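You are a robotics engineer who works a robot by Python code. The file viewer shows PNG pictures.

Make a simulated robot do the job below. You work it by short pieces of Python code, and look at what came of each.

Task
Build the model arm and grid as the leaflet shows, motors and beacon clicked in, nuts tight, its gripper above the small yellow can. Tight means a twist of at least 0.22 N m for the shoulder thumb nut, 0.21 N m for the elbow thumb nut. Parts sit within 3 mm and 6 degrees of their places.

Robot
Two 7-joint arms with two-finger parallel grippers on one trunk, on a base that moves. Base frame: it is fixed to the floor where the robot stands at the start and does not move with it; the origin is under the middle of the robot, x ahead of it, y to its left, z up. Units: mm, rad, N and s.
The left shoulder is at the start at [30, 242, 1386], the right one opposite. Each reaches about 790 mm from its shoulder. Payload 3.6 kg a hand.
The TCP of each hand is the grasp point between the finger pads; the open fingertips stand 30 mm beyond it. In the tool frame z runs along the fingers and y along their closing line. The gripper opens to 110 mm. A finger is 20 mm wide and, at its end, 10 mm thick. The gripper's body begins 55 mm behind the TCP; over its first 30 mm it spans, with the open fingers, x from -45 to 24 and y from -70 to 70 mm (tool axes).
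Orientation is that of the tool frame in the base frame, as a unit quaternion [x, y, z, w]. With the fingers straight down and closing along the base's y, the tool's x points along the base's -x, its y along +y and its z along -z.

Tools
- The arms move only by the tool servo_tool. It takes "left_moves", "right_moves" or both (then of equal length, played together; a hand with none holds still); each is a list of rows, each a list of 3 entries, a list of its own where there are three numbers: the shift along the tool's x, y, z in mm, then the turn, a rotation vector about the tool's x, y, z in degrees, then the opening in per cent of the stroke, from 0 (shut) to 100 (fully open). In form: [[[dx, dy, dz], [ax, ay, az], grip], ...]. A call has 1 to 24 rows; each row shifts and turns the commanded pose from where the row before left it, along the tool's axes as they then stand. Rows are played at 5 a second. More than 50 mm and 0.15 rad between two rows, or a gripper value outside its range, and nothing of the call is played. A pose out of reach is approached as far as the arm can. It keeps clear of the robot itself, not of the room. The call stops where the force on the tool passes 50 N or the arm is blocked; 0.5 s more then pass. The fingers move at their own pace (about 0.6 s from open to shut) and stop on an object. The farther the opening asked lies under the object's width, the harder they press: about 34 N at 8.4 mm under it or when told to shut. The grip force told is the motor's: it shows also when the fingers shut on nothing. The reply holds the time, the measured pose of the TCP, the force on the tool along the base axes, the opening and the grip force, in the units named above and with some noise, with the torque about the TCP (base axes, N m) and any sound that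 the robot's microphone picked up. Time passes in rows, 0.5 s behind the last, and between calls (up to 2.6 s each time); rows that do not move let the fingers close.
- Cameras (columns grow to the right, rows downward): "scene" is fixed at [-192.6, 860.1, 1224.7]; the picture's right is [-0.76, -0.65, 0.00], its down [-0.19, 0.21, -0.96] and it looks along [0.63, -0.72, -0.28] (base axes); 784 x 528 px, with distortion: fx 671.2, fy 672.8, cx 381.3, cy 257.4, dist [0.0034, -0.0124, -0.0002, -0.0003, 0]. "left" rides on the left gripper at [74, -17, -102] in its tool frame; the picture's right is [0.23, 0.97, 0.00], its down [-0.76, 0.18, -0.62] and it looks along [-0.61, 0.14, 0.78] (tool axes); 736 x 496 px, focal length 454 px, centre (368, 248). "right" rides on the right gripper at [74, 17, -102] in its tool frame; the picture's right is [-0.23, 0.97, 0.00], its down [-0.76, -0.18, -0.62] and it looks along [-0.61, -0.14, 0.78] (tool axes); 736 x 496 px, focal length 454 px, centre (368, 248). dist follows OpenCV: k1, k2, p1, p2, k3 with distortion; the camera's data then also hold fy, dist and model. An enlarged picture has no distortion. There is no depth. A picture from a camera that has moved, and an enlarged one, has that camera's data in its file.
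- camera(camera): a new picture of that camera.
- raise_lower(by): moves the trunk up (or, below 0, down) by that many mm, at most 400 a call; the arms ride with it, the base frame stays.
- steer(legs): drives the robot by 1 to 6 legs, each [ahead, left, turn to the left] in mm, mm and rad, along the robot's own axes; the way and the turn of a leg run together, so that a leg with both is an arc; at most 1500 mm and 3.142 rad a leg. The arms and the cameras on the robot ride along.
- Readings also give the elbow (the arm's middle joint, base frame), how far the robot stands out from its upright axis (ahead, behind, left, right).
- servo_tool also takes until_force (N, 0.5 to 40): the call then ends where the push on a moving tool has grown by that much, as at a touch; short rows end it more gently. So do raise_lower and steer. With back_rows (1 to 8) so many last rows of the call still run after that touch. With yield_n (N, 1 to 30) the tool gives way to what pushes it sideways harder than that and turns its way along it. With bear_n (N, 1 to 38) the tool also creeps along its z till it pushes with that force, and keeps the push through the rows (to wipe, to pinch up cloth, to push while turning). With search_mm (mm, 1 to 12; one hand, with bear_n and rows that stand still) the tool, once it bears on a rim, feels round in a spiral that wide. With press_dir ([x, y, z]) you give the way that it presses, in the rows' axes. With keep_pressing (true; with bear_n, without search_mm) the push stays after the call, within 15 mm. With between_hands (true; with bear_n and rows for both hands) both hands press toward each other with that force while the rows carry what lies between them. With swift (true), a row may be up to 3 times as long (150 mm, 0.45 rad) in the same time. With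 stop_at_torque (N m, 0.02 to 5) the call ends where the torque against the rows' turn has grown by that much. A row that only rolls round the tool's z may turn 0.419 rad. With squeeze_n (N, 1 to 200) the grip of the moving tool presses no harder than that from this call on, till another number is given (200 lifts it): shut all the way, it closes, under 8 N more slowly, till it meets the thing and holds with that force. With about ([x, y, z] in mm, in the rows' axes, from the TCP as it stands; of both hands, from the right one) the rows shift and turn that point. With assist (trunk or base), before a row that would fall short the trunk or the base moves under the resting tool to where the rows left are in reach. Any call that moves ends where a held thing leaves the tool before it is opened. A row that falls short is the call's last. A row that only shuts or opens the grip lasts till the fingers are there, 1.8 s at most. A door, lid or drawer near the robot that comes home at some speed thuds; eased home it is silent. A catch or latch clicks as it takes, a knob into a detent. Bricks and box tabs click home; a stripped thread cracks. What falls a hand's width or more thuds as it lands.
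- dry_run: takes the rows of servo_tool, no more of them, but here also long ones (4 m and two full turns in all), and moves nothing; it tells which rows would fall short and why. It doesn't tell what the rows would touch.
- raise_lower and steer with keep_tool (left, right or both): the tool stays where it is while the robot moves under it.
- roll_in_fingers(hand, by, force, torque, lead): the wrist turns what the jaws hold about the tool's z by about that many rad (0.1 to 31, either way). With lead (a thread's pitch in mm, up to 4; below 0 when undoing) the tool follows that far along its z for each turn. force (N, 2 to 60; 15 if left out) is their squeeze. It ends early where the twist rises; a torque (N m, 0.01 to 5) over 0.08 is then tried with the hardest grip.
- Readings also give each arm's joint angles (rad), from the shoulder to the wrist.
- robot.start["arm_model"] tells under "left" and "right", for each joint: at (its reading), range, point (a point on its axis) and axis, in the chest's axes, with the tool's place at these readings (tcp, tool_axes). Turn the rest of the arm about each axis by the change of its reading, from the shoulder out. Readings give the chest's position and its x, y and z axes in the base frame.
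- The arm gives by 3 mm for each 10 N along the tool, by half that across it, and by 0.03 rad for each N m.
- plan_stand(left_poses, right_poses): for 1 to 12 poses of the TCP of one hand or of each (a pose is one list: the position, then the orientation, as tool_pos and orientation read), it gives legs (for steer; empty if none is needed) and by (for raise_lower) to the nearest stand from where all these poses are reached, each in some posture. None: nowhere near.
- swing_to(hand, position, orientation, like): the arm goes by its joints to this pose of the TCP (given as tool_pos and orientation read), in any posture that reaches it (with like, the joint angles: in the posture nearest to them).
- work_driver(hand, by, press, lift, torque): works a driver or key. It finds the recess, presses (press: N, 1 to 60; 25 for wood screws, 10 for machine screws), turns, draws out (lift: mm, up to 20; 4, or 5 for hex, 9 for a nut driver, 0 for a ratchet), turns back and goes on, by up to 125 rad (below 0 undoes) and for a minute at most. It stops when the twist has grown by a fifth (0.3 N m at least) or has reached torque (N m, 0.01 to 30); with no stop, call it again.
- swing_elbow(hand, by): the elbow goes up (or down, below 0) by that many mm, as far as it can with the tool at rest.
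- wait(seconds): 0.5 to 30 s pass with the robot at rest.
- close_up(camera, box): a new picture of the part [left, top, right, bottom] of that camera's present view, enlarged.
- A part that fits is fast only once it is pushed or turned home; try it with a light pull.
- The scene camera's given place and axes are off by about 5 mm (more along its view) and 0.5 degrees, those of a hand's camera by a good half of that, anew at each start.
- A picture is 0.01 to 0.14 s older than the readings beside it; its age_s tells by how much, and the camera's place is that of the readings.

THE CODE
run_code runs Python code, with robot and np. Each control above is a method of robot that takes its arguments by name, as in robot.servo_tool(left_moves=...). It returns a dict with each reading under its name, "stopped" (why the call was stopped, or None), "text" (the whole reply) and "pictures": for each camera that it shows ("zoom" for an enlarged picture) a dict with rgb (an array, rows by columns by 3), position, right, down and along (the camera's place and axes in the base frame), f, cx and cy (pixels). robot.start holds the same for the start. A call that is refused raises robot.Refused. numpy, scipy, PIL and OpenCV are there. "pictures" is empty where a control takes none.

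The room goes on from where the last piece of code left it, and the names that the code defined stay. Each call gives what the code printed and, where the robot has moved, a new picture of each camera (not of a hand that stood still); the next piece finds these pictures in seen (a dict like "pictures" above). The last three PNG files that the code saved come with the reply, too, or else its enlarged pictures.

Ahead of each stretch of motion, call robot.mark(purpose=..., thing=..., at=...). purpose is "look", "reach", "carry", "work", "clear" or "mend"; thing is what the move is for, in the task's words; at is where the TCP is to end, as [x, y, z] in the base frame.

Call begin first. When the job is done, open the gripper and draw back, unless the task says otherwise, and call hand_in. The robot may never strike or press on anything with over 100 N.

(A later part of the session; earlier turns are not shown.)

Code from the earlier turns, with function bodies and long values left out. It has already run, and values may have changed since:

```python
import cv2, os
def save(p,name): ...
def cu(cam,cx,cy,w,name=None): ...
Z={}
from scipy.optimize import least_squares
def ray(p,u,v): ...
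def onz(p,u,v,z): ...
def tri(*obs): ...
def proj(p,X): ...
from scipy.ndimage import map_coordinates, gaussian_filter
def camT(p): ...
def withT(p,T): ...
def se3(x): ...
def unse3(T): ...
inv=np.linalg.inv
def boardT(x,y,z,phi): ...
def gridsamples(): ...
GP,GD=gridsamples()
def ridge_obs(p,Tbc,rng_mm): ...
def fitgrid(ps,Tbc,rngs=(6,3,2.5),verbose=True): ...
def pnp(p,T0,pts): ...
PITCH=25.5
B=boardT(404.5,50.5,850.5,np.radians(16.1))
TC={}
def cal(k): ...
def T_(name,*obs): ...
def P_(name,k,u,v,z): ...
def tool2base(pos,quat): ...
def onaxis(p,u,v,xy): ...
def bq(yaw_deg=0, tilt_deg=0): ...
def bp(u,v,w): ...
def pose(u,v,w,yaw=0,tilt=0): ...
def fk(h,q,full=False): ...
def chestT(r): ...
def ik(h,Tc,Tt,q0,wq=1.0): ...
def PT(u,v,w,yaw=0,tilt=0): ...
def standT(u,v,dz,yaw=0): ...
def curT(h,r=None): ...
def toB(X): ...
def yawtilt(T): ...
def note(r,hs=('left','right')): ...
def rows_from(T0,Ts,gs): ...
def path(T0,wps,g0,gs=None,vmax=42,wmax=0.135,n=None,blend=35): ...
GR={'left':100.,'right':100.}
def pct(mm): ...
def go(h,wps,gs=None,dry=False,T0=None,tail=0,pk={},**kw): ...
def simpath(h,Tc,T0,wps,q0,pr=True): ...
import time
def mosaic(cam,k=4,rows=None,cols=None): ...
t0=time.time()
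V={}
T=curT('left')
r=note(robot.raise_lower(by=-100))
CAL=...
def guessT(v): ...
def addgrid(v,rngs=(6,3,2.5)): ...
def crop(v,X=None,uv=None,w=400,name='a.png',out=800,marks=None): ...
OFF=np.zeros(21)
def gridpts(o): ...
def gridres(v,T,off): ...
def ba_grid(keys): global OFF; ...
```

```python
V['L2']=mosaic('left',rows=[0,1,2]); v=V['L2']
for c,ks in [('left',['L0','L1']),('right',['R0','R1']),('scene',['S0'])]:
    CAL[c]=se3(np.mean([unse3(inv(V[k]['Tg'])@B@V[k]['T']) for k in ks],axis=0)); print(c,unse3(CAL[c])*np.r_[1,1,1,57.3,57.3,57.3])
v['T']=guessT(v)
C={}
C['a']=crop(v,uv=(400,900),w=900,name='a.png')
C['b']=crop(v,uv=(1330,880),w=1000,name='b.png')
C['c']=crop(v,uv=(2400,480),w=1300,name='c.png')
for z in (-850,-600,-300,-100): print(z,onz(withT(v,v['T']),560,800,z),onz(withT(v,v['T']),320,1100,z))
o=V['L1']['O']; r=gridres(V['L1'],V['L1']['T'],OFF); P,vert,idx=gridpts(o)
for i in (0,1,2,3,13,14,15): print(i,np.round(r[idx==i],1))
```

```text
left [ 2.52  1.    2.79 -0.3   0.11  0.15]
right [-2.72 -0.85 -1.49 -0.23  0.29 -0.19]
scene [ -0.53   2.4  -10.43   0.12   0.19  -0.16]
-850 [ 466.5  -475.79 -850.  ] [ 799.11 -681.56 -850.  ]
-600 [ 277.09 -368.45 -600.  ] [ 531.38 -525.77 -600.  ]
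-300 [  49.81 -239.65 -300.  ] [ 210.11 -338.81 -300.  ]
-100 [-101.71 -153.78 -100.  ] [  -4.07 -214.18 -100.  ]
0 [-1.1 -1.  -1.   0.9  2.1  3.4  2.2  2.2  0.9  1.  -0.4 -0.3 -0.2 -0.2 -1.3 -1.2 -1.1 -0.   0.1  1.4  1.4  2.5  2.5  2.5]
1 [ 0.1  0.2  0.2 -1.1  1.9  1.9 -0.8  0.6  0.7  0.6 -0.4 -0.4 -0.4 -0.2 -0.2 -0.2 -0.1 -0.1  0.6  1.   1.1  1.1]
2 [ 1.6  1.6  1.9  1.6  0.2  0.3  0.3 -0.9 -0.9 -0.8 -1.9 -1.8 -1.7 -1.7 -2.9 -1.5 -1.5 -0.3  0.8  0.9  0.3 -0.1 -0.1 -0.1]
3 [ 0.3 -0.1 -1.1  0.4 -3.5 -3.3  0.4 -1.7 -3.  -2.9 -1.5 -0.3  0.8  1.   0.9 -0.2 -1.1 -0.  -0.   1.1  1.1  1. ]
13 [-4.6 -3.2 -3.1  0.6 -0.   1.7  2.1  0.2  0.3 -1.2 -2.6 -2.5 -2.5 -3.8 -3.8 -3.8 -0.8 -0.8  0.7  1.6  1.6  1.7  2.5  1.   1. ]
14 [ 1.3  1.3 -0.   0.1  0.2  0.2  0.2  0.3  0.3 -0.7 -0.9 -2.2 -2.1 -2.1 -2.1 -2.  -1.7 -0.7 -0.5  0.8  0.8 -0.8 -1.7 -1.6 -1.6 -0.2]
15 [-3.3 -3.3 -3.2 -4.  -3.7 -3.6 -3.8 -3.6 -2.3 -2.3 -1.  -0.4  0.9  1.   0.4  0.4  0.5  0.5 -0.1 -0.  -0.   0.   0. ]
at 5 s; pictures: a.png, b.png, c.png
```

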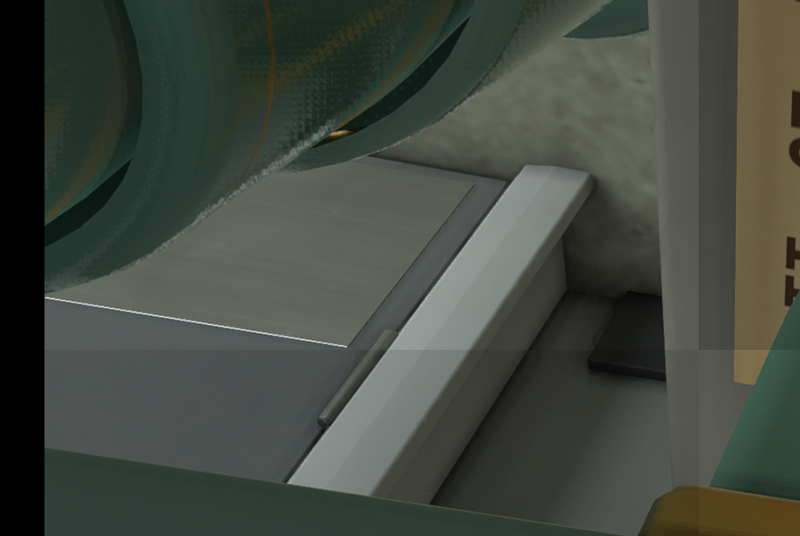

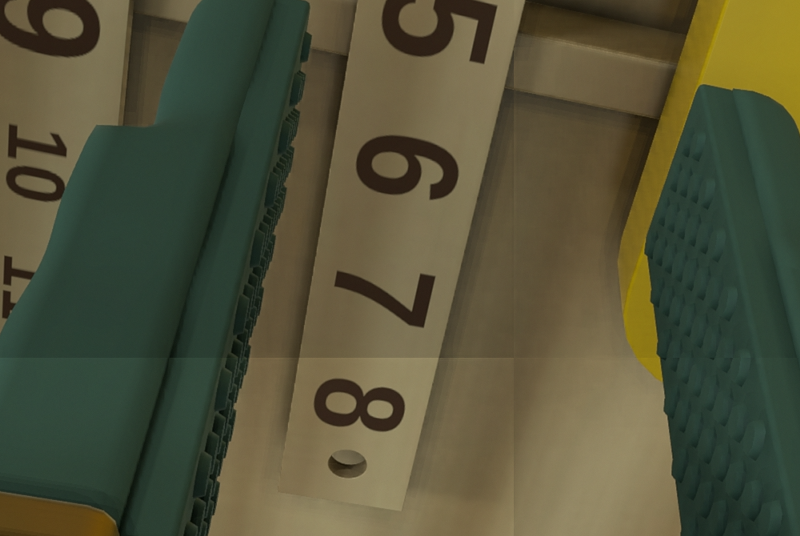

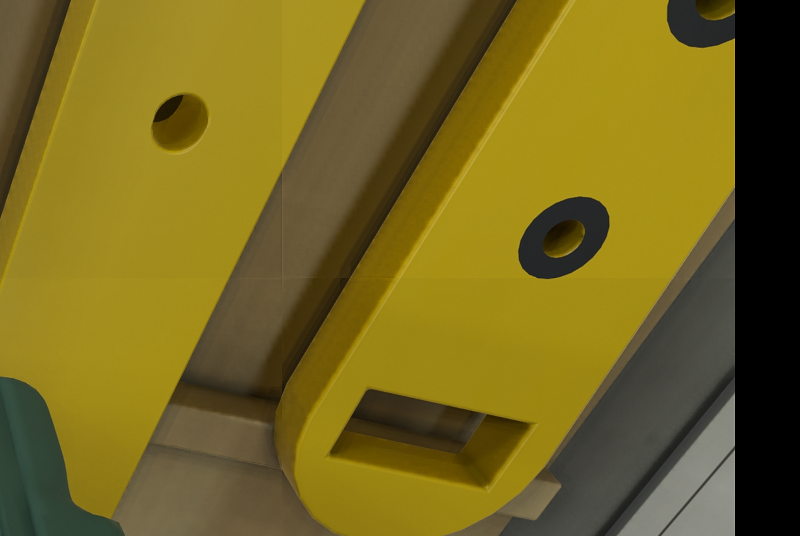

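```python
for n,u_,v_ in [('frame foot',593,178),('frame foot2',526,167),('frame/wall',568,290),('baseboard foot',640,293)]: print(n,onz(C['a'],u_,v_,-850.5))
GKEY={tuple(np.round(p[:2],2)):i for i,p in enumerate(GP)}; WOB=np.zeros(len(GP)); GN=np.abs(np.cross(GD,[0,0,1.]))
def gridres(v,T,wob=None):
    wob=WOB if wob is None else wob
    o=v['O']
    if 'gi' not in v or len(v['gi'])!=len(o): v['gi']=np.array([GKEY[tuple(np.round(p,2))] for p in o[:,:2]])
    P=GP[v['gi']]*PITCH/25+GN[v['gi']]*wob[v['gi']][:,None]
    return ((np.atleast_2d(proj(withT(v,T),P))-o[:,3:5])*o[:,5:7]).sum(1)
from scipy.sparse import lil_matrix
def ba_grid(keys):
    global WOB
    n=len(GP)
    def res(x): return np.concatenate([gridres(V[k],V[k]['T']@se3(x[n+6*i:n+6+6*i]),x[:n]) for i,k in enumerate(keys)]+[x[:n]*0.8])
    x0=np.r_[WOB,np.zeros(6*len(keys))]; m=len(res(x0)); S=lil_matrix((m,len(x0))); r0=0
    for i,k in enumerate(keys):
        gi=V[k]['gi']; S[r0+np.arange(len(gi)),gi]=1; S[r0:r0+len(gi),n+6*i:n+6+6*i]=1; r0+=len(gi)
    S[r0+np.arange(n),np.arange(n)]=1
    s=least_squares(res,x0,loss='soft_l1',f_scale=0.3,jac_sparsity=S,x_scale='jac',max_nfev=60,tr_options={'atol':1e-12,'btol':1e-12})
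    WOB=s.x[:n]
    for i,k in enumerate(keys):
        d=s.x[n+6*i:n+6+6*i]; V[k]['T']=V[k]['T']@se3(d); r=gridres(V[k],V[k]['T']); print(k,len(r),np.median(np.abs(r)).round(3),d*np.r_[1,1,1,57.3,57.3,57.3],'cal',unse3(inv(V[k]['Tg'])@B@V[k]['T'])*np.r_[1,1,1,57.3,57.3,57.3])
    print('wob rms',WOB.std())
ba_grid(['L0','L1','R0','R1','S0'])
def updcal(d):
    for c,ks in d.items():
        CAL[c]=se3(np.mean([unse3(inv(V[k]['Tg'])@B@V[k]['T']) for k in ks],axis=0)); print(c,unse3(CAL[c])*np.r_[1,1,1,57.3,57.3,57.3])
updcal({'left':['L0','L1'],'right':['R0','R1'],'scene':['S0']})
def scn(z): return withT(z,V['S0']['T'])
v['T']=guessT(v)
C['b']=crop(v,uv=(1330,880),w=1000,name=None);C['c']=crop(v,uv=(2400,480),w=1300,name=None)
print('short 8 hole',tri((C['b'],347.5,464),(scn(Z['ru2']),333,250.5)))
print('upper motor hole',tri((C['c'],180,123),(scn(Z['s4']),407,193),(withT(Z['l2'],V['L0']['T']),595,97)))
print('fore h1',tri((C['c'],564,238),(scn(Z['s4']),281,167),(withT(Z['l2'],V['L0']['T']),491,345)))
crop(V['L1'],uv=(2400,150),w=1000,name='a.png')
```

```text
frame foot [ 457.05 -437.59 -850.5 ]
frame foot2 [ 458.12 -487.29 -850.5 ]
frame/wall [ 574.14 -464.15 -850.5 ]
baseboard foot [ 564.23 -406.99 -850.5 ]
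L0 431 0.015 [ 0.95  0.5   0.82  0.08 -0.12 -0.03] cal [ 3.32  0.5   3.11 -0.26 -0.03  0.2 ]
L1 378 0.014 [ 0.58  0.26  0.6   0.04 -0.1  -0.01] cal [ 3.26  2.28  3.88 -0.21  0.03  0.06]
R0 396 0.01 [ 0.85  0.93 -0.47  0.08 -0.09 -0.03] cal [-2.7   0.25 -2.62 -0.16  0.19 -0.15]
R1 316 0.011 [ 0.48  0.72 -0.37  0.07 -0.07 -0.01] cal [-1.41 -0.31 -1.22 -0.15  0.21 -0.27]
S0 481 0.026 [-0.75  0.55  1.04  0.02  0.04 -0.  ] cal [-1.28  2.94 -9.38  0.14  0.23 -0.17]
wob rms 0.24764287702225413
left [ 3.29  1.39  3.5  -0.24  0.    0.13]
right [-2.06 -0.03 -1.92 -0.16  0.2  -0.21]
scene [-1.28  2.94 -9.38  0.14  0.23 -0.17]
short 8 hole (array([-146.96,   -6.53,    7.91]), array([0.91, 0.91]))
upper motor hole (array([-298.05,   48.58,   22.61]), array([1.91, 1.26, 1.42]))
fore h1 (array([-294.69,  122.41,   20.78]), array([2.04, 1.33, 1.35]))
at 5 s; pictures: a.png
```

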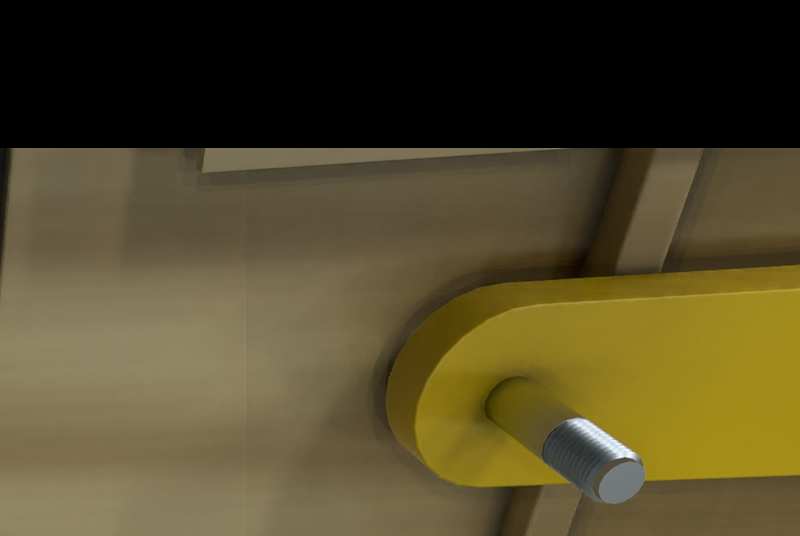

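```python
def draw(p,segs,name,col=(255,0,255)):
    im=p['rgb'].copy()
    for s in segs:
        a=np.atleast_2d(proj(p,s))-0.0
        cv2.polylines(im,[np.round(a*16).astype(np.int32)],False,col,1,cv2.LINE_AA,4)
    save(im,name)
def tf(T,X): X=np.atleast_2d(X); return X@T[:3,:3].T+T[:3,3]
def fingers(T,w):
    S=[]
    for sg in(-1,1):
        y0=sg*w/2;y1=sg*(w/2+10)
        S.append(tf(T,[[-10,y0,30],[10,y0,30],[10,y1,30],[-10,y1,30],[-10,y0,30]]))
        for x in(-10,10):
            for y in(y0,y1): S.append(tf(T,[[x,y,30],[x,y,5]]))
    return S
z=scn(cu('scene',358,295,130)); Tt=inv(B)@curT('left')
draw(z,fingers(Tt,37.3),'a.png')
Tcam=np.eye(4); Tcam[:3,:3]=(inv(V['L2']['reading'])@V['L2']['Tg'])[:3,:3]; Tcam[:3,3]=[74,-17,-102]
vv=dict(V['L2']); vv['T']=Tcam@CAL['left']
q=crop(vv,uv=(1430,700),w=1000,name=None); draw(q,fingers(np.eye(4),37.3),'b.png')
vv['T']=Tcam
q=crop(vv,uv=(1430,700),w=1000,name=None); draw(q,fingers(np.eye(4),37.3),'c.png')
print(Tcam, Tcam@CAL['left'])
```

```text
[[   0.23   -0.76   -0.61   74.  ]
 [   0.97    0.18    0.14  -17.  ]
 [  -0.     -0.63    0.78 -102.  ]
 [   0.      0.      0.      1.  ]] [[   0.23   -0.76   -0.61   71.57]
 [   0.97    0.18    0.14  -13.05]
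 [  -0.     -0.63    0.78 -100.14]
 [   0.      0.      0.      1.  ]]
at 5 s; pictures: a.png, b.png, c.png
```

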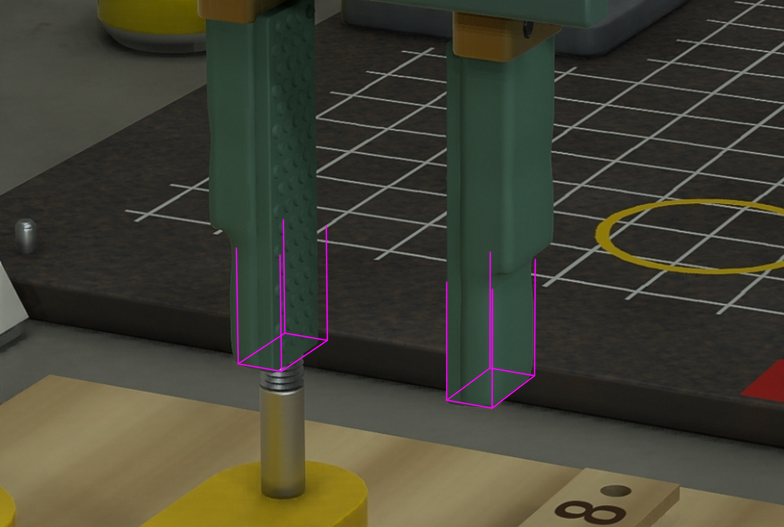

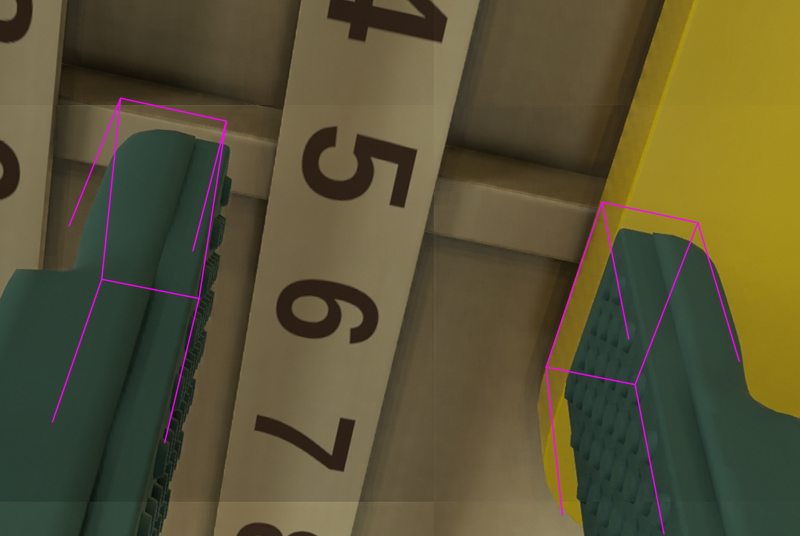

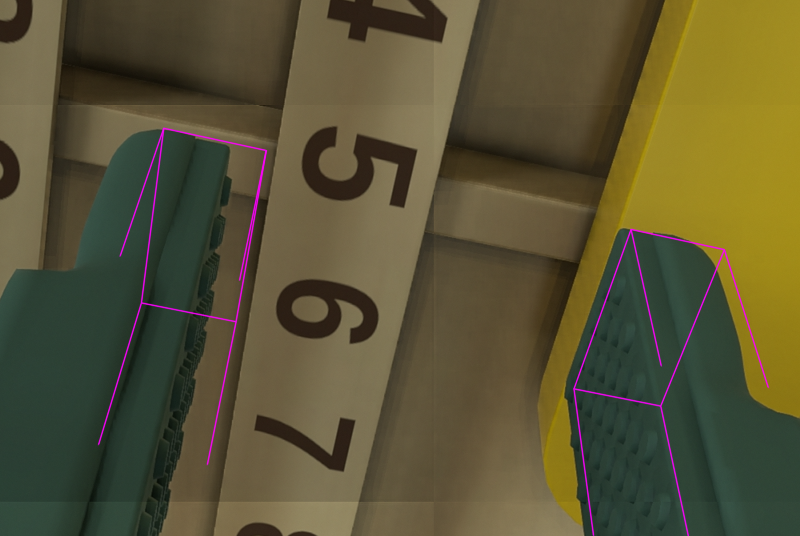

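```python
def montage(items,name='a.png',size=260,cols=None,grid=True):
    # items: (view, (u,v), width_px); returns tiles with pixel rulers
    tiles=[]
    for v_,uv,w in items:
        s=size/w; M=np.array([[s,0,size/2-s*uv[0]],[0,s,size/2-s*uv[1]]])
        im=cv2.warpAffine(v_['rgb'],M,(size,size),flags=cv2.INTER_CUBIC).astype(float)
        lo,hi=np.percentile(im,0.5),np.percentile(im,99.8); im=np.clip((im-lo)/(hi-lo+1),0,1)**0.8*255; im=im.astype(np.uint8).copy()
        c=size//2
        for a,b in[((c-14,c),(c-4,c)),((c+4,c),(c+14,c)),((c,c-14),(c,c-4)),((c,c+4),(c,c+14))]: cv2.line(im,a,b,(255,0,255),1)
        im[0]=255;im[:,0]=255; tiles.append(im)
    cols=cols or min(4,len(tiles))
    while len(tiles)%cols: tiles.append(np.zeros_like(tiles[0]))
    save(np.vstack([np.hstack(tiles[i:i+cols]) for i in range(0,len(tiles),cols)]),name)
def c2m(x,y,uv,w,out=800): s=out/w; return (uv[0]+(x-out/2)/s, uv[1]+(y-int(out*.67)/2)/s)
pts=[(V['L2'],c2m(229,146,(1430,700),1000)),(V['L2'],c2m(620,228,(1430,700),1000)),(V['L2'],c2m(566,382,(1430,700),1000)),(V['L1'],(182*4,112*4)),(V['L1'],(183*4,170*4)),(V['L1'],(532*4,186*4)),(V['L1'],(509*4,231*4))]
print([np.round(p[1]) for p in pts])
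montage([(a,b,100) for a,b in pts],size=250)
```

```text
[array([1216.,  548.]), array([1705.,  650.]), array([1638.,  842.]), array([728, 448]), array([732, 680]), array([2128,  744]), array([2036,  924])]
at 5 s; pictures: a.png
```

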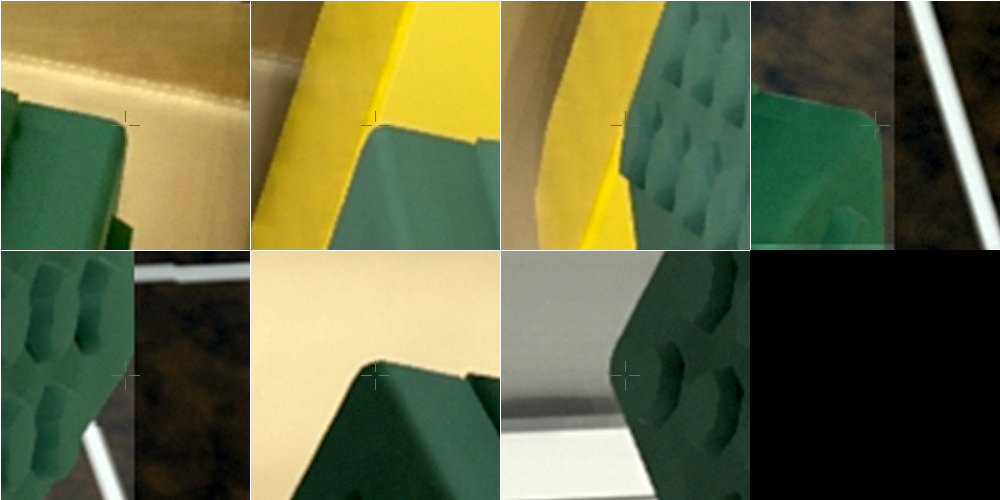

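```python
obs=[((10,-1,37.3),(1217.2,546.4)),((10,1,37.3),(1704.2,648.8)),((10,-1,110.),(729.6,444.4)),((-10,-1,110.),(736.8,670)),((10,1,110.),(2125.2,736.8)),((-10,1,110.),(2028.8,922))]
T0=Tcam.copy(); T0[:3,:3]=(Tcam@CAL['left'])[:3,:3]
def res(x):
    T=T0@se3(np.r_[0,0,0,x[3:6]]); T[:3,3]+=x[:3]
    X=np.array([[np.sign(a)*(10-x[7]),s*(w/2+x[6]),30-x[7]] for (a,s,w),_ in obs])
    return np.r_[(proj(withT(V['L1'],T),X)-np.array([o[1] for o in obs])).ravel()/2,x[:3]/3,x[3:6]/0.003,(x[7]-.2)/.3]
s=least_squares(res,np.zeros(8)); print(s.x*np.r_[1,1,1,57.3,57.3,57.3,1,1],res(s.x))
HE={}; T=T0@se3(np.r_[0,0,0,s.x[3:6]]); T[:3,3]+=s.x[:3]; HE['left']=T; print(T)
vv=dict(V['L2']); vv['T']=HE['left']
q=crop(vv,uv=(1330,880),w=1000,name=None)
zt=109.7-7.9
print('hole',onz(q,347.5,464,zt),'corners',onz(q,280,492,zt),onz(q,401,510,zt),'edges',onz(q,355,0,zt),onz(q,525,0,zt))
for k in ['L0','L1']:
    Tt=V[k]['T']@inv(HE['left']); print(k,'tcp by vision',Tt[:3,3],'reading',toB(V[k]['reading'][:3,3]),'by cam reading',toB((V[k]['Tg']@inv(Tcam))[:3,3]))
print('L2',toB(V['L2']['reading'][:3,3]),toB((V['L2']['Tg']@inv(Tcam))[:3,3]))
```

```text
[-0.34  2.42  1.53  0.01 -0.1   0.11  0.95  0.29] [ 0.41  0.    0.57  0.22  0.17 -0.49 -0.52  0.3  -0.22  0.47 -0.45 -0.5  -0.11  0.81  0.51  0.05 -0.6   0.65  0.3 ]
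[[   0.23   -0.76   -0.61   73.66]
 [   0.97    0.17    0.14  -14.58]
 [  -0.     -0.63    0.78 -100.47]
 [   0.      0.      0.      1.  ]]
hole [-118.03   -2.26  101.8 ] corners [-128.29  -13.82  101.8 ] [-127.86    9.85  101.8 ] edges [-24.03 -15.92 101.8 ] [-18.31   8.8  101.8 ]
L0 tcp by vision [-32.39  10.76 328.83] reading [-33.14   8.52 326.7 ] by cam reading [-31.27   9.19 329.38]
L1 tcp by vision [-32.18  10.43 229.7 ] reading [-33.19   7.6  231.1 ] by cam reading [-31.09   7.06 229.8 ]
L2 [-267.83   -6.58  109.7 ] [-266.08   -6.41  110.86]
at 5 s; pictures: none, as the robot has not moved
```

```python
def rel(h,d=(0,0,0),rv=(0,0,0),T=None):
    return (curT(h) if T is None else T)@se3(np.r_[d,np.radians(rv)])
def play(h,rows,**kw):
    r=robot.servo_tool(**{h+'_moves':rows},**kw); GR[h]=rows[-1][2]; return note(r,(h,))
def mk(h,wps,gs=None,**pk):
    T0=curT(h); Ts,g=path(T0,wps,GR[h],gs,**pk); return rows_from(T0,Ts,g)
def still(g,n=1): return [[[0,0,0],[0,0,0],g]]*n
rows=mk('left',[rel('left',(-1.6,-3.8,40),(0,0,-0.6)),rel('left',(-1.6,-3.8,78),(0,0,-0.6))],vmax=25,blend=15)+still(GR['left'])+still(0,2)
r=play('left',rows); print(r['text'][:200])
z=scn(cu('scene',355,368,130,'a.png'))
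```

```text
t 7.2 stopped: None
 left uvw [-264.03   -9.66   31.7 ] ytr [-89.59  -0.34  -0.11] F [-0.1, -0.1, 0.1] M [0.02, 0.0, 0.0] w 22.8 gf 33.8 
    elbow [-501.  -77.  377.] q [1.3, 1.127, -1.946, 2.082, 1.408, -1.265, 0.185]
   left_mean force : [-0.03, -0.13, 0.18]
   right_mean force : [0.02, 0.06, 0.21]
   left joints allow a turn about the tool's z of : [3.142, -2.793]
clock: 7.2
left_tool_pos: [322.0, 301.5, 882.2]
left_orientation: [0.598, 0.801, 0.001, -0.003]
left_force: [-0.1, -0.1, 0.1]
left_mean force: [-0.03, -0.13, 0.18]
left_wrist_torque: [0.02, 0.0, 0.0]
at 7 s; pictures: scene, left, a.png
```

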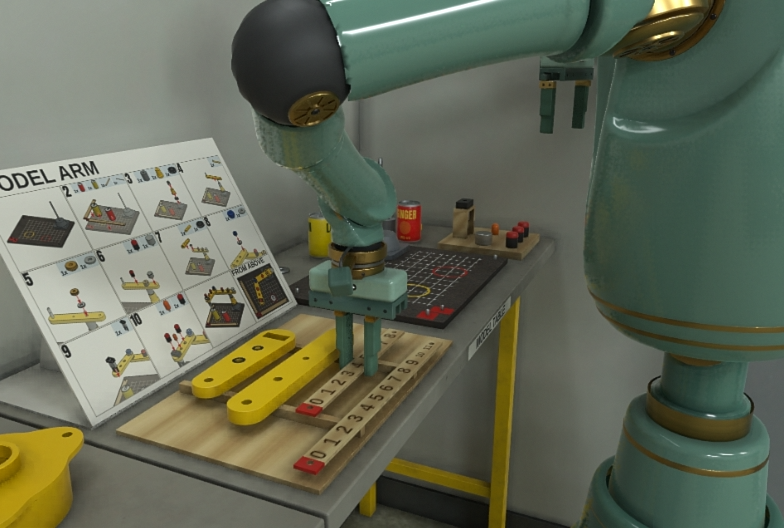

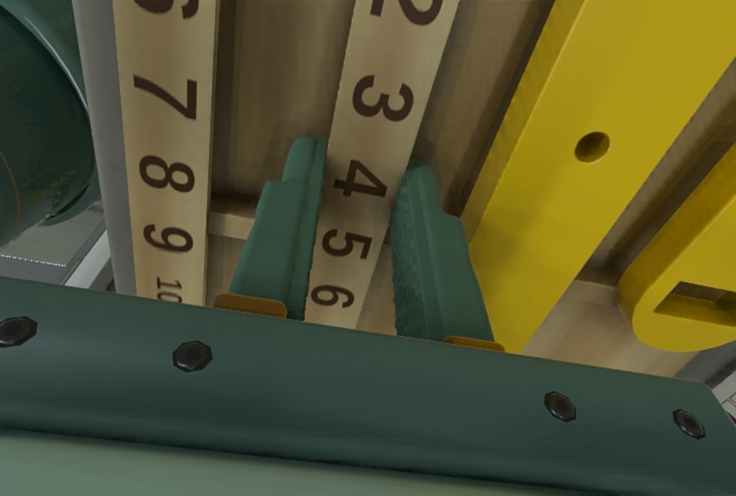

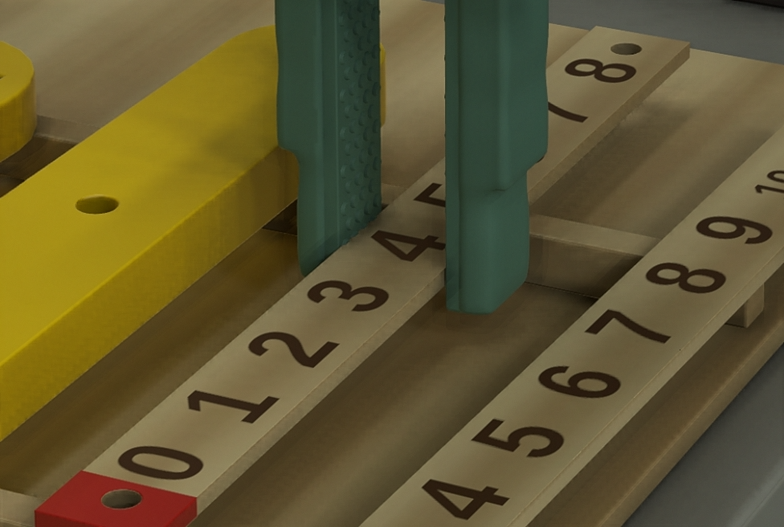

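```python
def vw(k): return withT(V[k],V[k]['T'])
pins0={'SL0':(-41.4,-14.5),'SL1':(-43.4,218.3),'LG0':(-13.5,-28.5),'LG1':(295.3,-28.6)}
items=[];lab=[]
for n,ks in [('SL0',['S0']),('LG0',['S0']),('SL1',['S0','L0','L1']),('LG1',['S0','R0','R1'])]:
    for k in ks:
        uv=proj(vw(k),[*pins0[n],6]); items.append((V[k],uv,50)); lab.append((n,k,uv.round(1)))
print(lab); montage(items,size=250)
```

```text
[('SL0', 'S0', array([1708.7, 1236.8])), ('LG0', 'S0', array([1767.5, 1219.3])), ('SL1', 'S0', array([1187.4, 1154.1])), ('SL1', 'L0', array([1541. ,  826.4])), ('SL1', 'L1', array([1555.4, 1059.6])), ('LG1', 'S0', array([1978.8, 1021.1])), ('LG1', 'R0', array([1571.4,  452.9])), ('LG1', 'R1', array([1588.5,  620.1]))]
at 7 s; pictures: a.png
```

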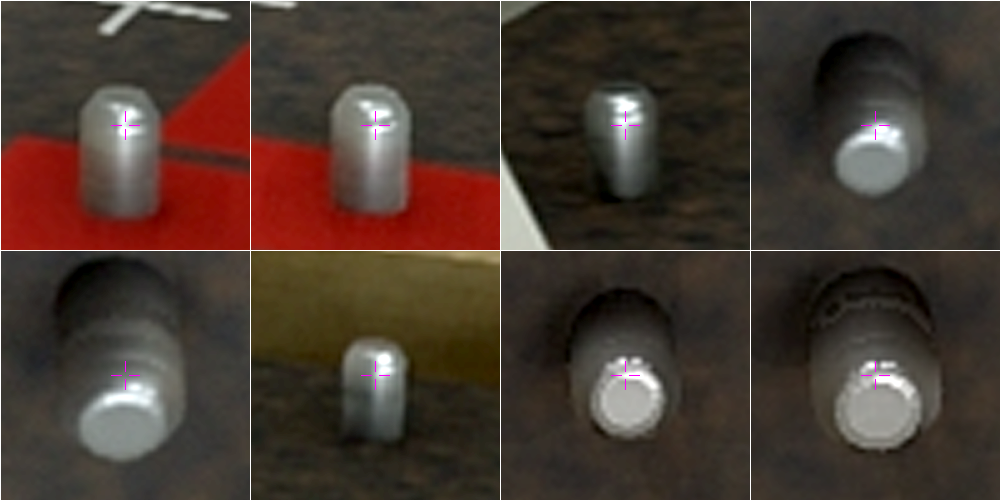

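```python
tt=[(120,93),(121,93),(122,92),(121,164),(121,178),(125,93),(127,152),(125,163)]
ob=[(vw(l[1]),*(l[2]+(np.array(t)-125)/5)) for l,t in zip(lab,tt)]
PIN={}
PIN['SL1'],e1=tri(*ob[2:5]); PIN['LG1'],e2=tri(*ob[5:8]); hp=(PIN['SL1'][2]+PIN['LG1'][2])/2
PIN['SL0']=onz(*ob[0],hp); PIN['LG0']=onz(*ob[1],hp); print(PIN,e1,e2)
print(np.linalg.norm(PIN['SL1']-PIN['SL0']),np.linalg.norm(PIN['LG1']-PIN['LG0']))
h8=onz(z,626,49,7.9); h0=onz(z,121,499,7.9); print('ruler holes now',h0,h8,np.linalg.norm(h8-h0))
B[:3,3]+=-2.0*B[:3,1]-0.2*B[:3,0]
c=(PIN['SL0']+PIN['SL1'])/2; d=PIN['SL1']-PIN['SL0']; ang=np.degrees(np.arctan2(d[1],d[0])); print(c,ang)
robot.mark(purpose='carry',thing='short ruler',at=bp(c[0],c[1],30).tolist())
go('left',[PT(-264,-8,75,-89.6),PT(-140,10,80,-55),PT(c[0],c[1],72,ang-90),PT(c[0],c[1],45,ang-90)],pk=dict(blend=25))
```

```text
{'SL1': array([-43.05, 218.89,   8.87]), 'LG1': array([295.51, -28.37,   9.17]), 'SL0': array([-42.55, -14.43,   9.02]), 'LG0': array([-14.53, -28.45,   9.02])} [0.21 0.06 0.15] [0.02 0.07 0.08]
233.3253339646409 310.0388847390994
ruler holes now [-381.89   -5.26    7.9 ] [-146.7   -3.8    7.9] 235.1927967604463
[-42.8  102.23   8.94] 90.12122739913332
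t 10.8 stopped: None
 left uvw [-44.93 102.04  48.1 ] ytr [0.22 0.24 0.08] F [-1.0, -0.3, 0.2] M [-0.03, -0.01, 0.0] w 22.8 gf 33.9 
    elbow [-295.   14.  355.] q [1.405, 0.4, -1.852, 1.398, 1.792, -1.381, 1.742]
   left joints allow a turn about the tool's z of : [4.712, -1.222]
at 11 s; pictures: scene, left
```

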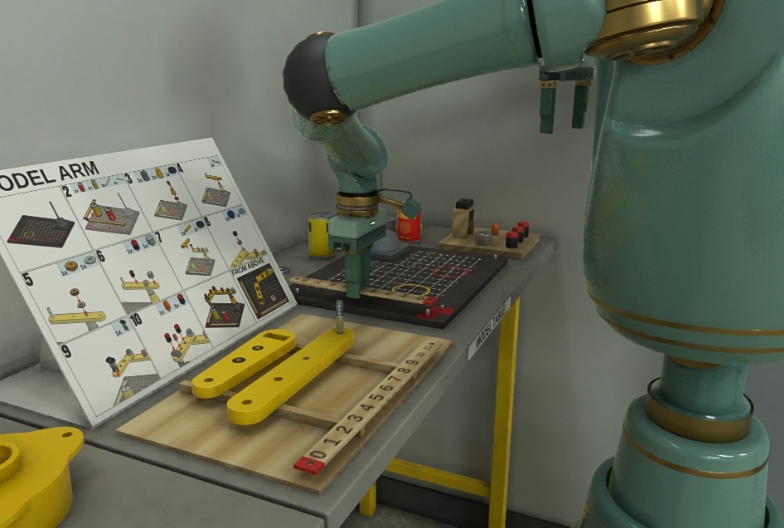

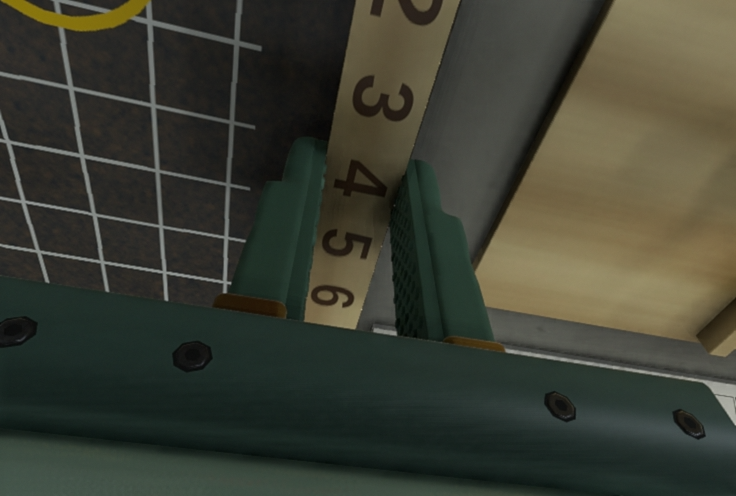

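```python
def addgrid(v,rngs=(4,2.5),Tguess=None):
    T=guessT(v) if Tguess is None else Tguess.copy()
    for rg in rngs:
        Tn=T.copy(); Tn[:3,3]*=25/PITCH
        v['O']=ridge_obs(v,Tn,rg); v.pop('gi',None)
        s=least_squares(lambda x:np.r_[gridres(v,T@se3(x)),x[:3]*.01,x[3:]*3],np.zeros(6),loss='cauchy',f_scale=0.7,x_scale=[1,1,1,.003,.003,.003]); T=T@se3(s.x)
    v['T']=T; r=gridres(v,T); print('grid n',len(r),'med',np.median(np.abs(r)).round(2),'inl',(np.abs(r)<1).mean().round(2),'vs guess',unse3(inv(guessT(v))@T)*np.r_[1,1,1,57.3,57.3,57.3])
def tcpv(v,h=None):
    T=v['T']@inv(HE[h or v['cam']]); return T
def ytrB(Tb_): return yawtilt(B@Tb_)
CAL['left']=inv(Tcam)@HE['left']
V['L3']=mosaic('left',rows=[0,1,2],cols=[0,1,2]); addgrid(V['L3'])
Tt=tcpv(V['L3']); print(Tt[:3,3],ytrB(Tt))
za=scn(cu('scene',425,300,130,'a.png')); zb=scn(cu('scene',305,285,130,'b.png'))
C['a']=crop(V['L3'],uv=(1470,660),w=2000,name='c.png')
```

```text
grid n 93 med 0.03 inl 0.97 vs guess [ 0.63  0.66  1.58 -0.08 -0.01 -0.13]
[-44.97 103.21  46.01] [ 0.19  0.05 -0.13]
at 11 s; pictures: a.png, b.png, c.png
```

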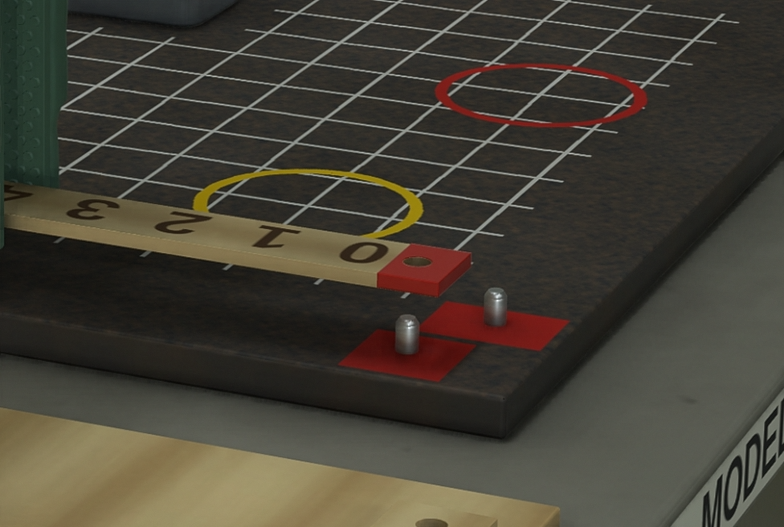

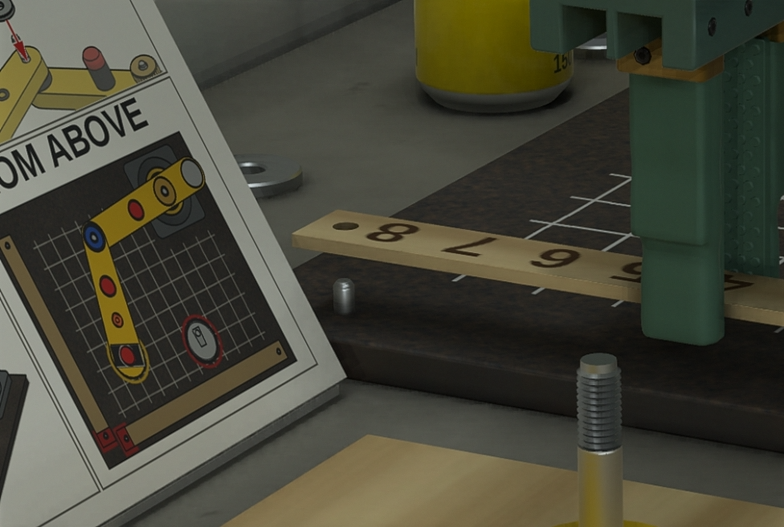

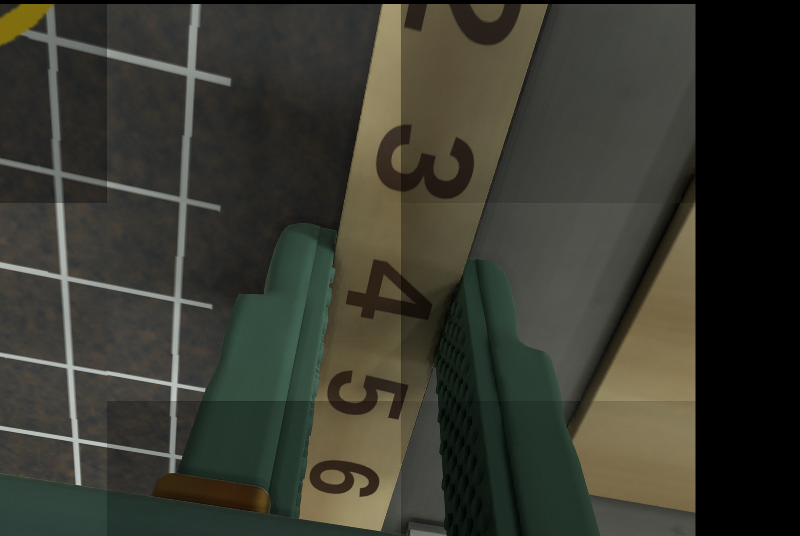

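```python
def edges(p,P,rng=8,sig=1.0,minmag=4,pol=0,chan=None):
    """sub-pixel edge points near the projection of polyline P; returns pts, normals, idx"""
    a=proj(p,P); t=np.gradient(a,axis=0); t/=np.linalg.norm(t,axis=1)[:,None]+1e-9; n=np.c_[-t[:,1],t[:,0]]
    H,W=p['rgb'].shape[:2]; x0,y0=np.maximum(np.floor(a.min(0)-rng-8),0).astype(int); x1,y1=np.minimum(np.ceil(a.max(0)+rng+8),[W,H]).astype(int)
    if x1<=x0 or y1<=y0: return np.zeros((0,2)),np.zeros((0,2)),np.zeros(0,int)
    im=p['rgb'][y0:y1,x0:x1].astype(float)
    if chan is not None: im=(im@np.array(chan,float))[...,None]
    im=gaussian_filter(im,(sig,sig,0)); s=np.arange(-rng,rng+.01,.25); out=[];nn=[];ii=[]
    for k in range(len(a)):
        if not(rng+2<a[k,0]<W-rng-2 and rng+2<a[k,1]<H-rng-2): continue
        pr=np.array([np.mean([map_coordinates(im[...,c],[a[k,1]-y0+s*n[k,1]+e*t[k,1],a[k,0]-x0+s*n[k,0]+e*t[k,0]],order=1,mode='nearest') for e in(-1,0,1)],axis=0) for c in range(im.shape[2])])
        g=np.gradient(pr,axis=1)*4; m=np.linalg.norm(g,axis=0) if pol==0 else pol*g.sum(0); m=gaussian_filter(m,2); j=m.argmax()
        if m[j]<minmag or j<2 or j>len(s)-3: continue
        dj=0.5*(m[j-1]-m[j+1])/(m[j-1]-2*m[j]+m[j+1]-1e-9)
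        out.append(a[k]+(s[j]+dj*.25)*n[k]);nn.append(n[k]);ii.append(k)
    return np.array(out).reshape(-1,2),np.array(nn).reshape(-1,2),np.array(ii,int)
def circ(c,r,th,R=np.eye(3)): return np.array(c)+np.c_[r*np.cos(th),r*np.sin(th),0*th]@R.T
def rays(p,uv):
    uv=np.atleast_2d(uv); d=np.outer((uv[:,0]-p['cx'])/p['f'],p['right'])+np.outer((uv[:,1]-p['cy'])/p['f'],p['down'])+p['along']; return np.array(p['position']),d
def onzs(p,uv,z): o,d=rays(p,uv); return o+d*((z-o[2])/d[:,2])[:,None]
def fitcirc(p,c,r,rng=(6,3),arc=(0,360),pol=0,chan=None,minmag=2,fixr=False,show=None,n=72):
    """circle on the level plane z=c[2]; returns centre, radius, rms(px)"""
    c=np.array(c,float); th=np.radians(np.linspace(*arc,n))
    for rg in rng:
        e,nn,ii=edges(p,circ(c,r,th),rg,pol=pol,chan=chan,minmag=minmag); X=onzs(p,e,c[2]); k=np.abs(((proj(p,circ(c,r+.5,th[ii]))-proj(p,circ(c,r-.5,th[ii])))*nn).sum(1))
        s=least_squares(lambda x:(np.linalg.norm(X[:,:2]-x[:2],axis=1)-(r if fixr else x[2]))*k,np.r_[c[:2],r],loss='cauchy',f_scale=0.5); c[:2]=s.x[:2]; r=r if fixr else s.x[2]
    if show is not None: show.append((p,c.copy(),r,e))
    return c,r,np.median(np.abs(s.fun)),len(e)
def showfits(sh,name='a.png',size=260,cols=None):
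    tiles=[]
    for p,c,r,e in sh:
        a=proj(p,circ(c,r,np.linspace(0,2*np.pi,60))); uv=a.mean(0); w=np.ptp(a,axis=0).max()*1.7; s=size/w
        M=np.array([[s,0,size/2-s*uv[0]],[0,s,size/2-s*uv[1]]]); im=cv2.warpAffine(p['rgb'],M,(size,size),flags=cv2.INTER_CUBIC).astype(float)
        im=(np.clip(im/(np.percentile(im,99.5)+1),0,1)**0.7*255).astype(np.uint8).copy()
        for b in (a*s+M[:,2])[::2]: cv2.circle(im,(int(b[0]*16),int(b[1]*16)),12,(255,0,255),-1,cv2.LINE_AA,4)
        tiles.append(im)
    cols=cols or min(4,len(tiles))
    while len(tiles)%cols: tiles.append(np.zeros_like(tiles[0]))
    save(np.vstack([np.hstack(tiles[i:i+cols]) for i in range(0,len(tiles),cols)]),name)
def half(z): q=dict(z); q['cx']=z['cx']-.5; q['cy']=z['cy']-.5; return q
def scn(z): return half(withT(z,V['S0']['T']))
za=half(za);zb=half(zb); sh=[]
zt=46-23.7
f0=fitcirc(za,onz(za,418,261.5,zt),3.5,(3,2),show=sh); f1=fitcirc(zb,onz(zb,345,227,zt),3.5,(3,2),show=sh); print(f0,f1)
p=vw('L3'); xs=np.r_[np.linspace(50,14,30),np.linspace(-45,-68,12)]
E=[]
for y in(-12,12):
    e,nn,ii=edges(p,tf(Tt,np.c_[xs,0*xs+y,0*xs+23.7]),10); X=tf(inv(Tt),onzs(p,e,zt)); E.append(e); print(y,np.round(X[::4,:2],2).tolist())
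def rulerfit(p,E,holes,L,x0):
    def res(x):
        T=se3(x[:6]); out=[]
        for e,sg in zip(E,(-1,1)):
            a,b=proj(p,tf(T,[[-30,sg*x[6]/2,0],[30,sg*x[6]/2,0]])); t=(b-a)/np.linalg.norm(b-a); out.append(((e-a)@[-t[1],t[0]])*0.3)
        for (q,uv),s in holes: out.append((proj(q,tf(T,[s*L/2,0,0]))-uv)*2)
        out.append([T[2,1]/0.004,(x[6]-24)/.5]); return np.concatenate(out)
    s=least_squares(res,np.r_[unse3(x0),24],loss='soft_l1',f_scale=.5); return se3(s.x[:6]),s.x[6],s.fun
Tr,Wd,fun=rulerfit(p,E,[((za,proj(za,f0[0])),1),((zb,proj(zb,f1[0])),-1)],233.3,Tt@se3([0,0,23.7,0,0,0]))
print('W',Wd,'res',fun[-6:],np.abs(fun[:-6]).max()); H=tf(Tr,[[116.65,0,0],[-116.65,0,0]]); print(H,H-np.array([PIN['SL0'],PIN['SL1']]),unse3(inv(Tt)@Tr))
showfits(sh)
```

```text
(array([-37.55, -15.08,  22.3 ]), np.float64(3.462935823465375), np.float64(0.09243803143475314), 72) (array([-35.95, 222.06,  22.3 ]), np.float64(3.569116652464848), np.float64(0.06538693070693125), 72)
-12 [[49.99, -12.21], [45.03, -12.05], [40.06, -12.2], [35.09, -12.19], [30.13, -12.17], [25.16, -12.2], [20.19, -12.17], [15.23, -12.18]]
12 [[49.99, 12.5], [45.02, 12.52], [40.05, 12.53], [35.08, 12.54], [30.11, 12.56], [25.14, 12.58], [20.17, 12.58], [15.2, 12.59], [-49.36, 12.78], [-57.74, 12.81], [-66.13, 12.83]]
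W 24.141446721970283 res [-0.67 -0.04  1.73  0.01  0.    0.28] 0.7554572346111075
[[-44.18 -17.44  24.84]
 [-45.42 215.86  25.97]] [[-1.63 -3.   15.82]
 [-2.37 -3.03 17.1 ]] [ 4.01 -0.11 20.6  -0.   -0.   -0.  ]
at 11 s; pictures: a.png
```

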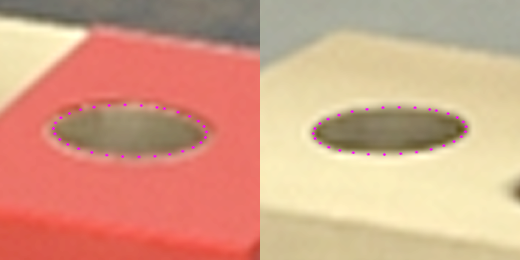

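```python
def nudge(h,d,rv=(0,0,0),n=2,tail=1,g=None,**kw):
    """shift by d (board axes) and turn by rv (deg, board axes), from the commanded pose"""
    R=(inv(B)@curT(h))[:3,:3]; g=GR[h] if g is None else g
    dl=R.T@np.array(d,float); rl=R.T@np.array(rv,float)
    return play(h,[[(dl/n).tolist(),(rl/n).tolist(),g]]*n+still(g,tail),**kw)
nudge('left',(2.0,3.0,-9),(0,0,-0.18))
def measure_ruler(key,ends,L,pins,Tin,cols=[0,1,2],rows=[0,1,2]):
    V[key]=mosaic('left',rows=rows,cols=cols); addgrid(V[key]); Tt=tcpv(V[key]); print('tcp',Tt[:3,3],ytrB(Tt))
    Tr=Tt@Tin; H=tf(Tr,[[L/2,0,0],[-L/2,0,0]]); print('by hand cam',H-np.array(pins))
    hs=[];sh=[];zs=[]
    for k,s in enumerate((1,-1)):
        uv=proj(vw('S0'),H[k])/4; z=scn(cu('scene',uv[0],uv[1],130)); zs.append(z)
        f=fitcirc(z,H[k],3.5,(5,3,2),show=sh); hs.append(((z,proj(z,f[0])),s))
    p=vw(key); E=[edges(p,tf(Tr,np.c_[xs-Tin[0,3],0*xs+y,0*xs]),8)[0] for y in(-12,12)]
    Tr,Wd,fun=rulerfit(p,E,hs,L,Tr); H=tf(Tr,[[L/2,0,0],[-L/2,0,0]]); print('fit',Wd,fun[-6:],'\n',H-np.array(pins),unse3(inv(Tt)@Tr))
    showfits(sh,'a.png'); save(np.hstack([z['rgb'][130:400,200:590] for z in zs]),'b.png'); return Tt,Tr
Tin=inv(Tt)@Tr
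Tt,Tr=measure_ruler('L4',None,233.3,[PIN['SL0'],PIN['SL1']],Tin)
```

```text
t 11.6 stopped: None
 left uvw [-42.28 104.71  39.3 ] ytr [ 0.23  0.11 -0.02] F [1.1, 0.0, -0.9] M [0.01, -0.01, -0.01] w 22.8 gf 34.2 
    elbow [-285.   14.  350.] q [1.388, 0.382, -1.85, 1.36, 1.784, -1.368, 1.721]
   left joints allow a turn about the tool's z of : [4.712, -1.571]
grid n 84 med 0.04 inl 1.0 vs guess [ 1.49 -0.17  2.13 -0.05 -0.08 -0.06]
tcp [-42.46 105.69  37.93] [ 0.19  0.03 -0.14]
by hand cam [[ 0.89 -0.53  7.79]
 [ 0.14 -0.56  8.99]]
fit 24.13413144103337 [-0.59 -0.04  1.15  0.02  0.    0.27] 
 [[ 0.93 -0.26  7.92]
 [ 0.09 -0.29  8.98]] [ 3.75 -0.11 20.54 -0.   -0.   -0.  ]
at 12 s; pictures: scene, left, a.png, b.png
```

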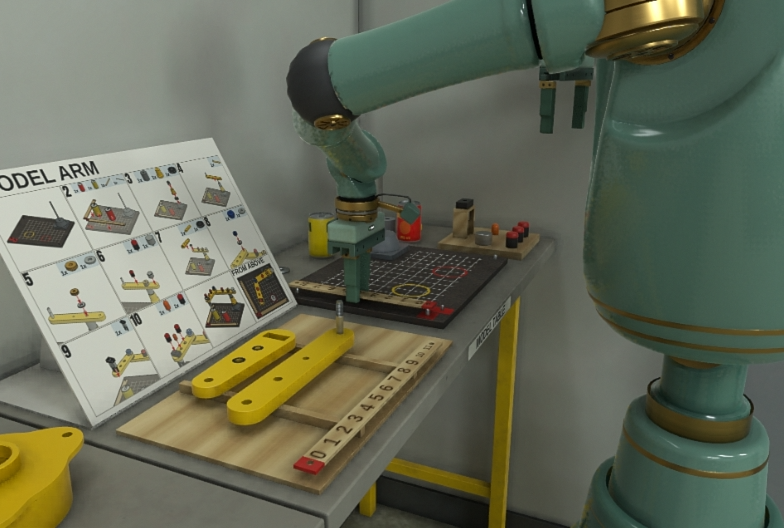

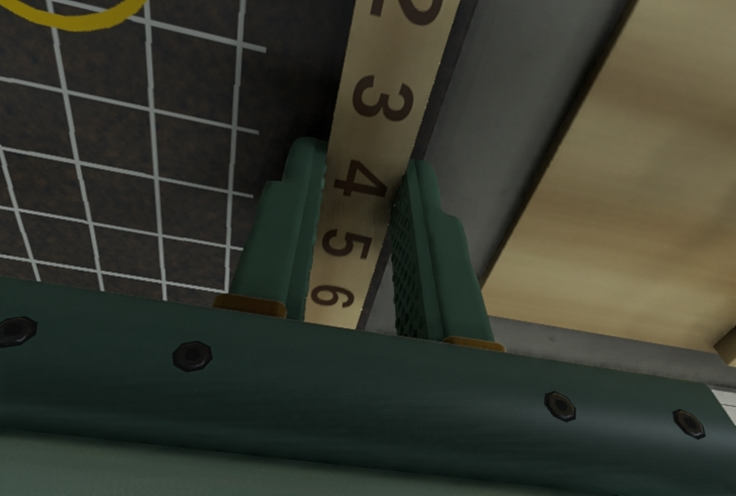

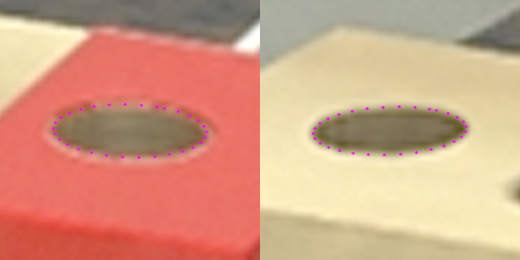

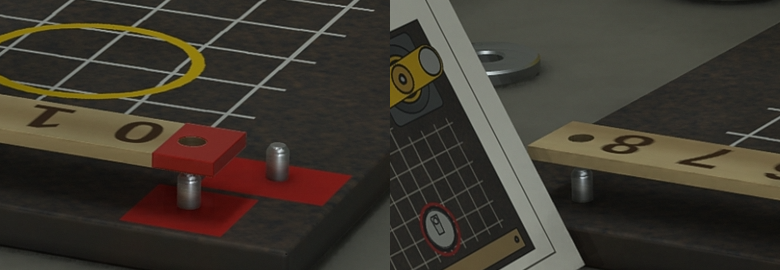

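```python
nudge('left',(-0.5,0.3,-7.6),(0,0,-0.2),n=3,tail=2,until_force=6)
Tt,Tr=measure_ruler('L5',None,233.3,[PIN['SL0'],PIN['SL1']],inv(Tt)@Tr,cols=[0,1,2],rows=[0,1,2])
```

```text
t 13.1 stopped: stopped in row 5 (left hand): the force on the tool changed by as much as was asked; the commanded pose now lies on the row's line, as far along as the tool got
 left uvw [-41.31 104.84  33.5 ] ytr [ 0.34 -0.23  0.03] F [-0.6, -0.6, -0.6] M [0.01, -0.01, 0.01] w 22.8 gf 34.2 
    elbow [-287.   10.  344.] q [1.374, 0.374, -1.847, 1.337, 1.785, -1.365, 1.707]
   left_mean force : [0.37, 0.0, 2.78]
   right_mean force : [-0.53, 0.41, 0.52]
   left joints allow a turn about the tool's z of : [4.712, -1.571]
   stopped in row 5 (left hand) : the force on the tool changed by as much as was asked; the commanded pose now lies on the row's line, as far along as the tool got
grid n 80 med 0.04 inl 0.99 vs guess [ 2.53 -0.4   1.91 -0.05 -0.07 -0.11]
tcp [-41.67 105.89  32.33] [ 0.3  -0.32 -0.08]
by hand cam [[ 1.93 -0.18  3.05]
 [ 0.64 -0.21  2.7 ]]
fit 24.285910087442957 [-0.72 -0.07  4.02  0.04  0.    0.57] 
 [[ 1.6  -0.03  3.27]
 [ 1.04 -0.06  2.58]] [ 3.6  -0.15 20.49 -0.   -0.    0.  ]
at 13 s; pictures: scene, left, a.png, b.png
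```

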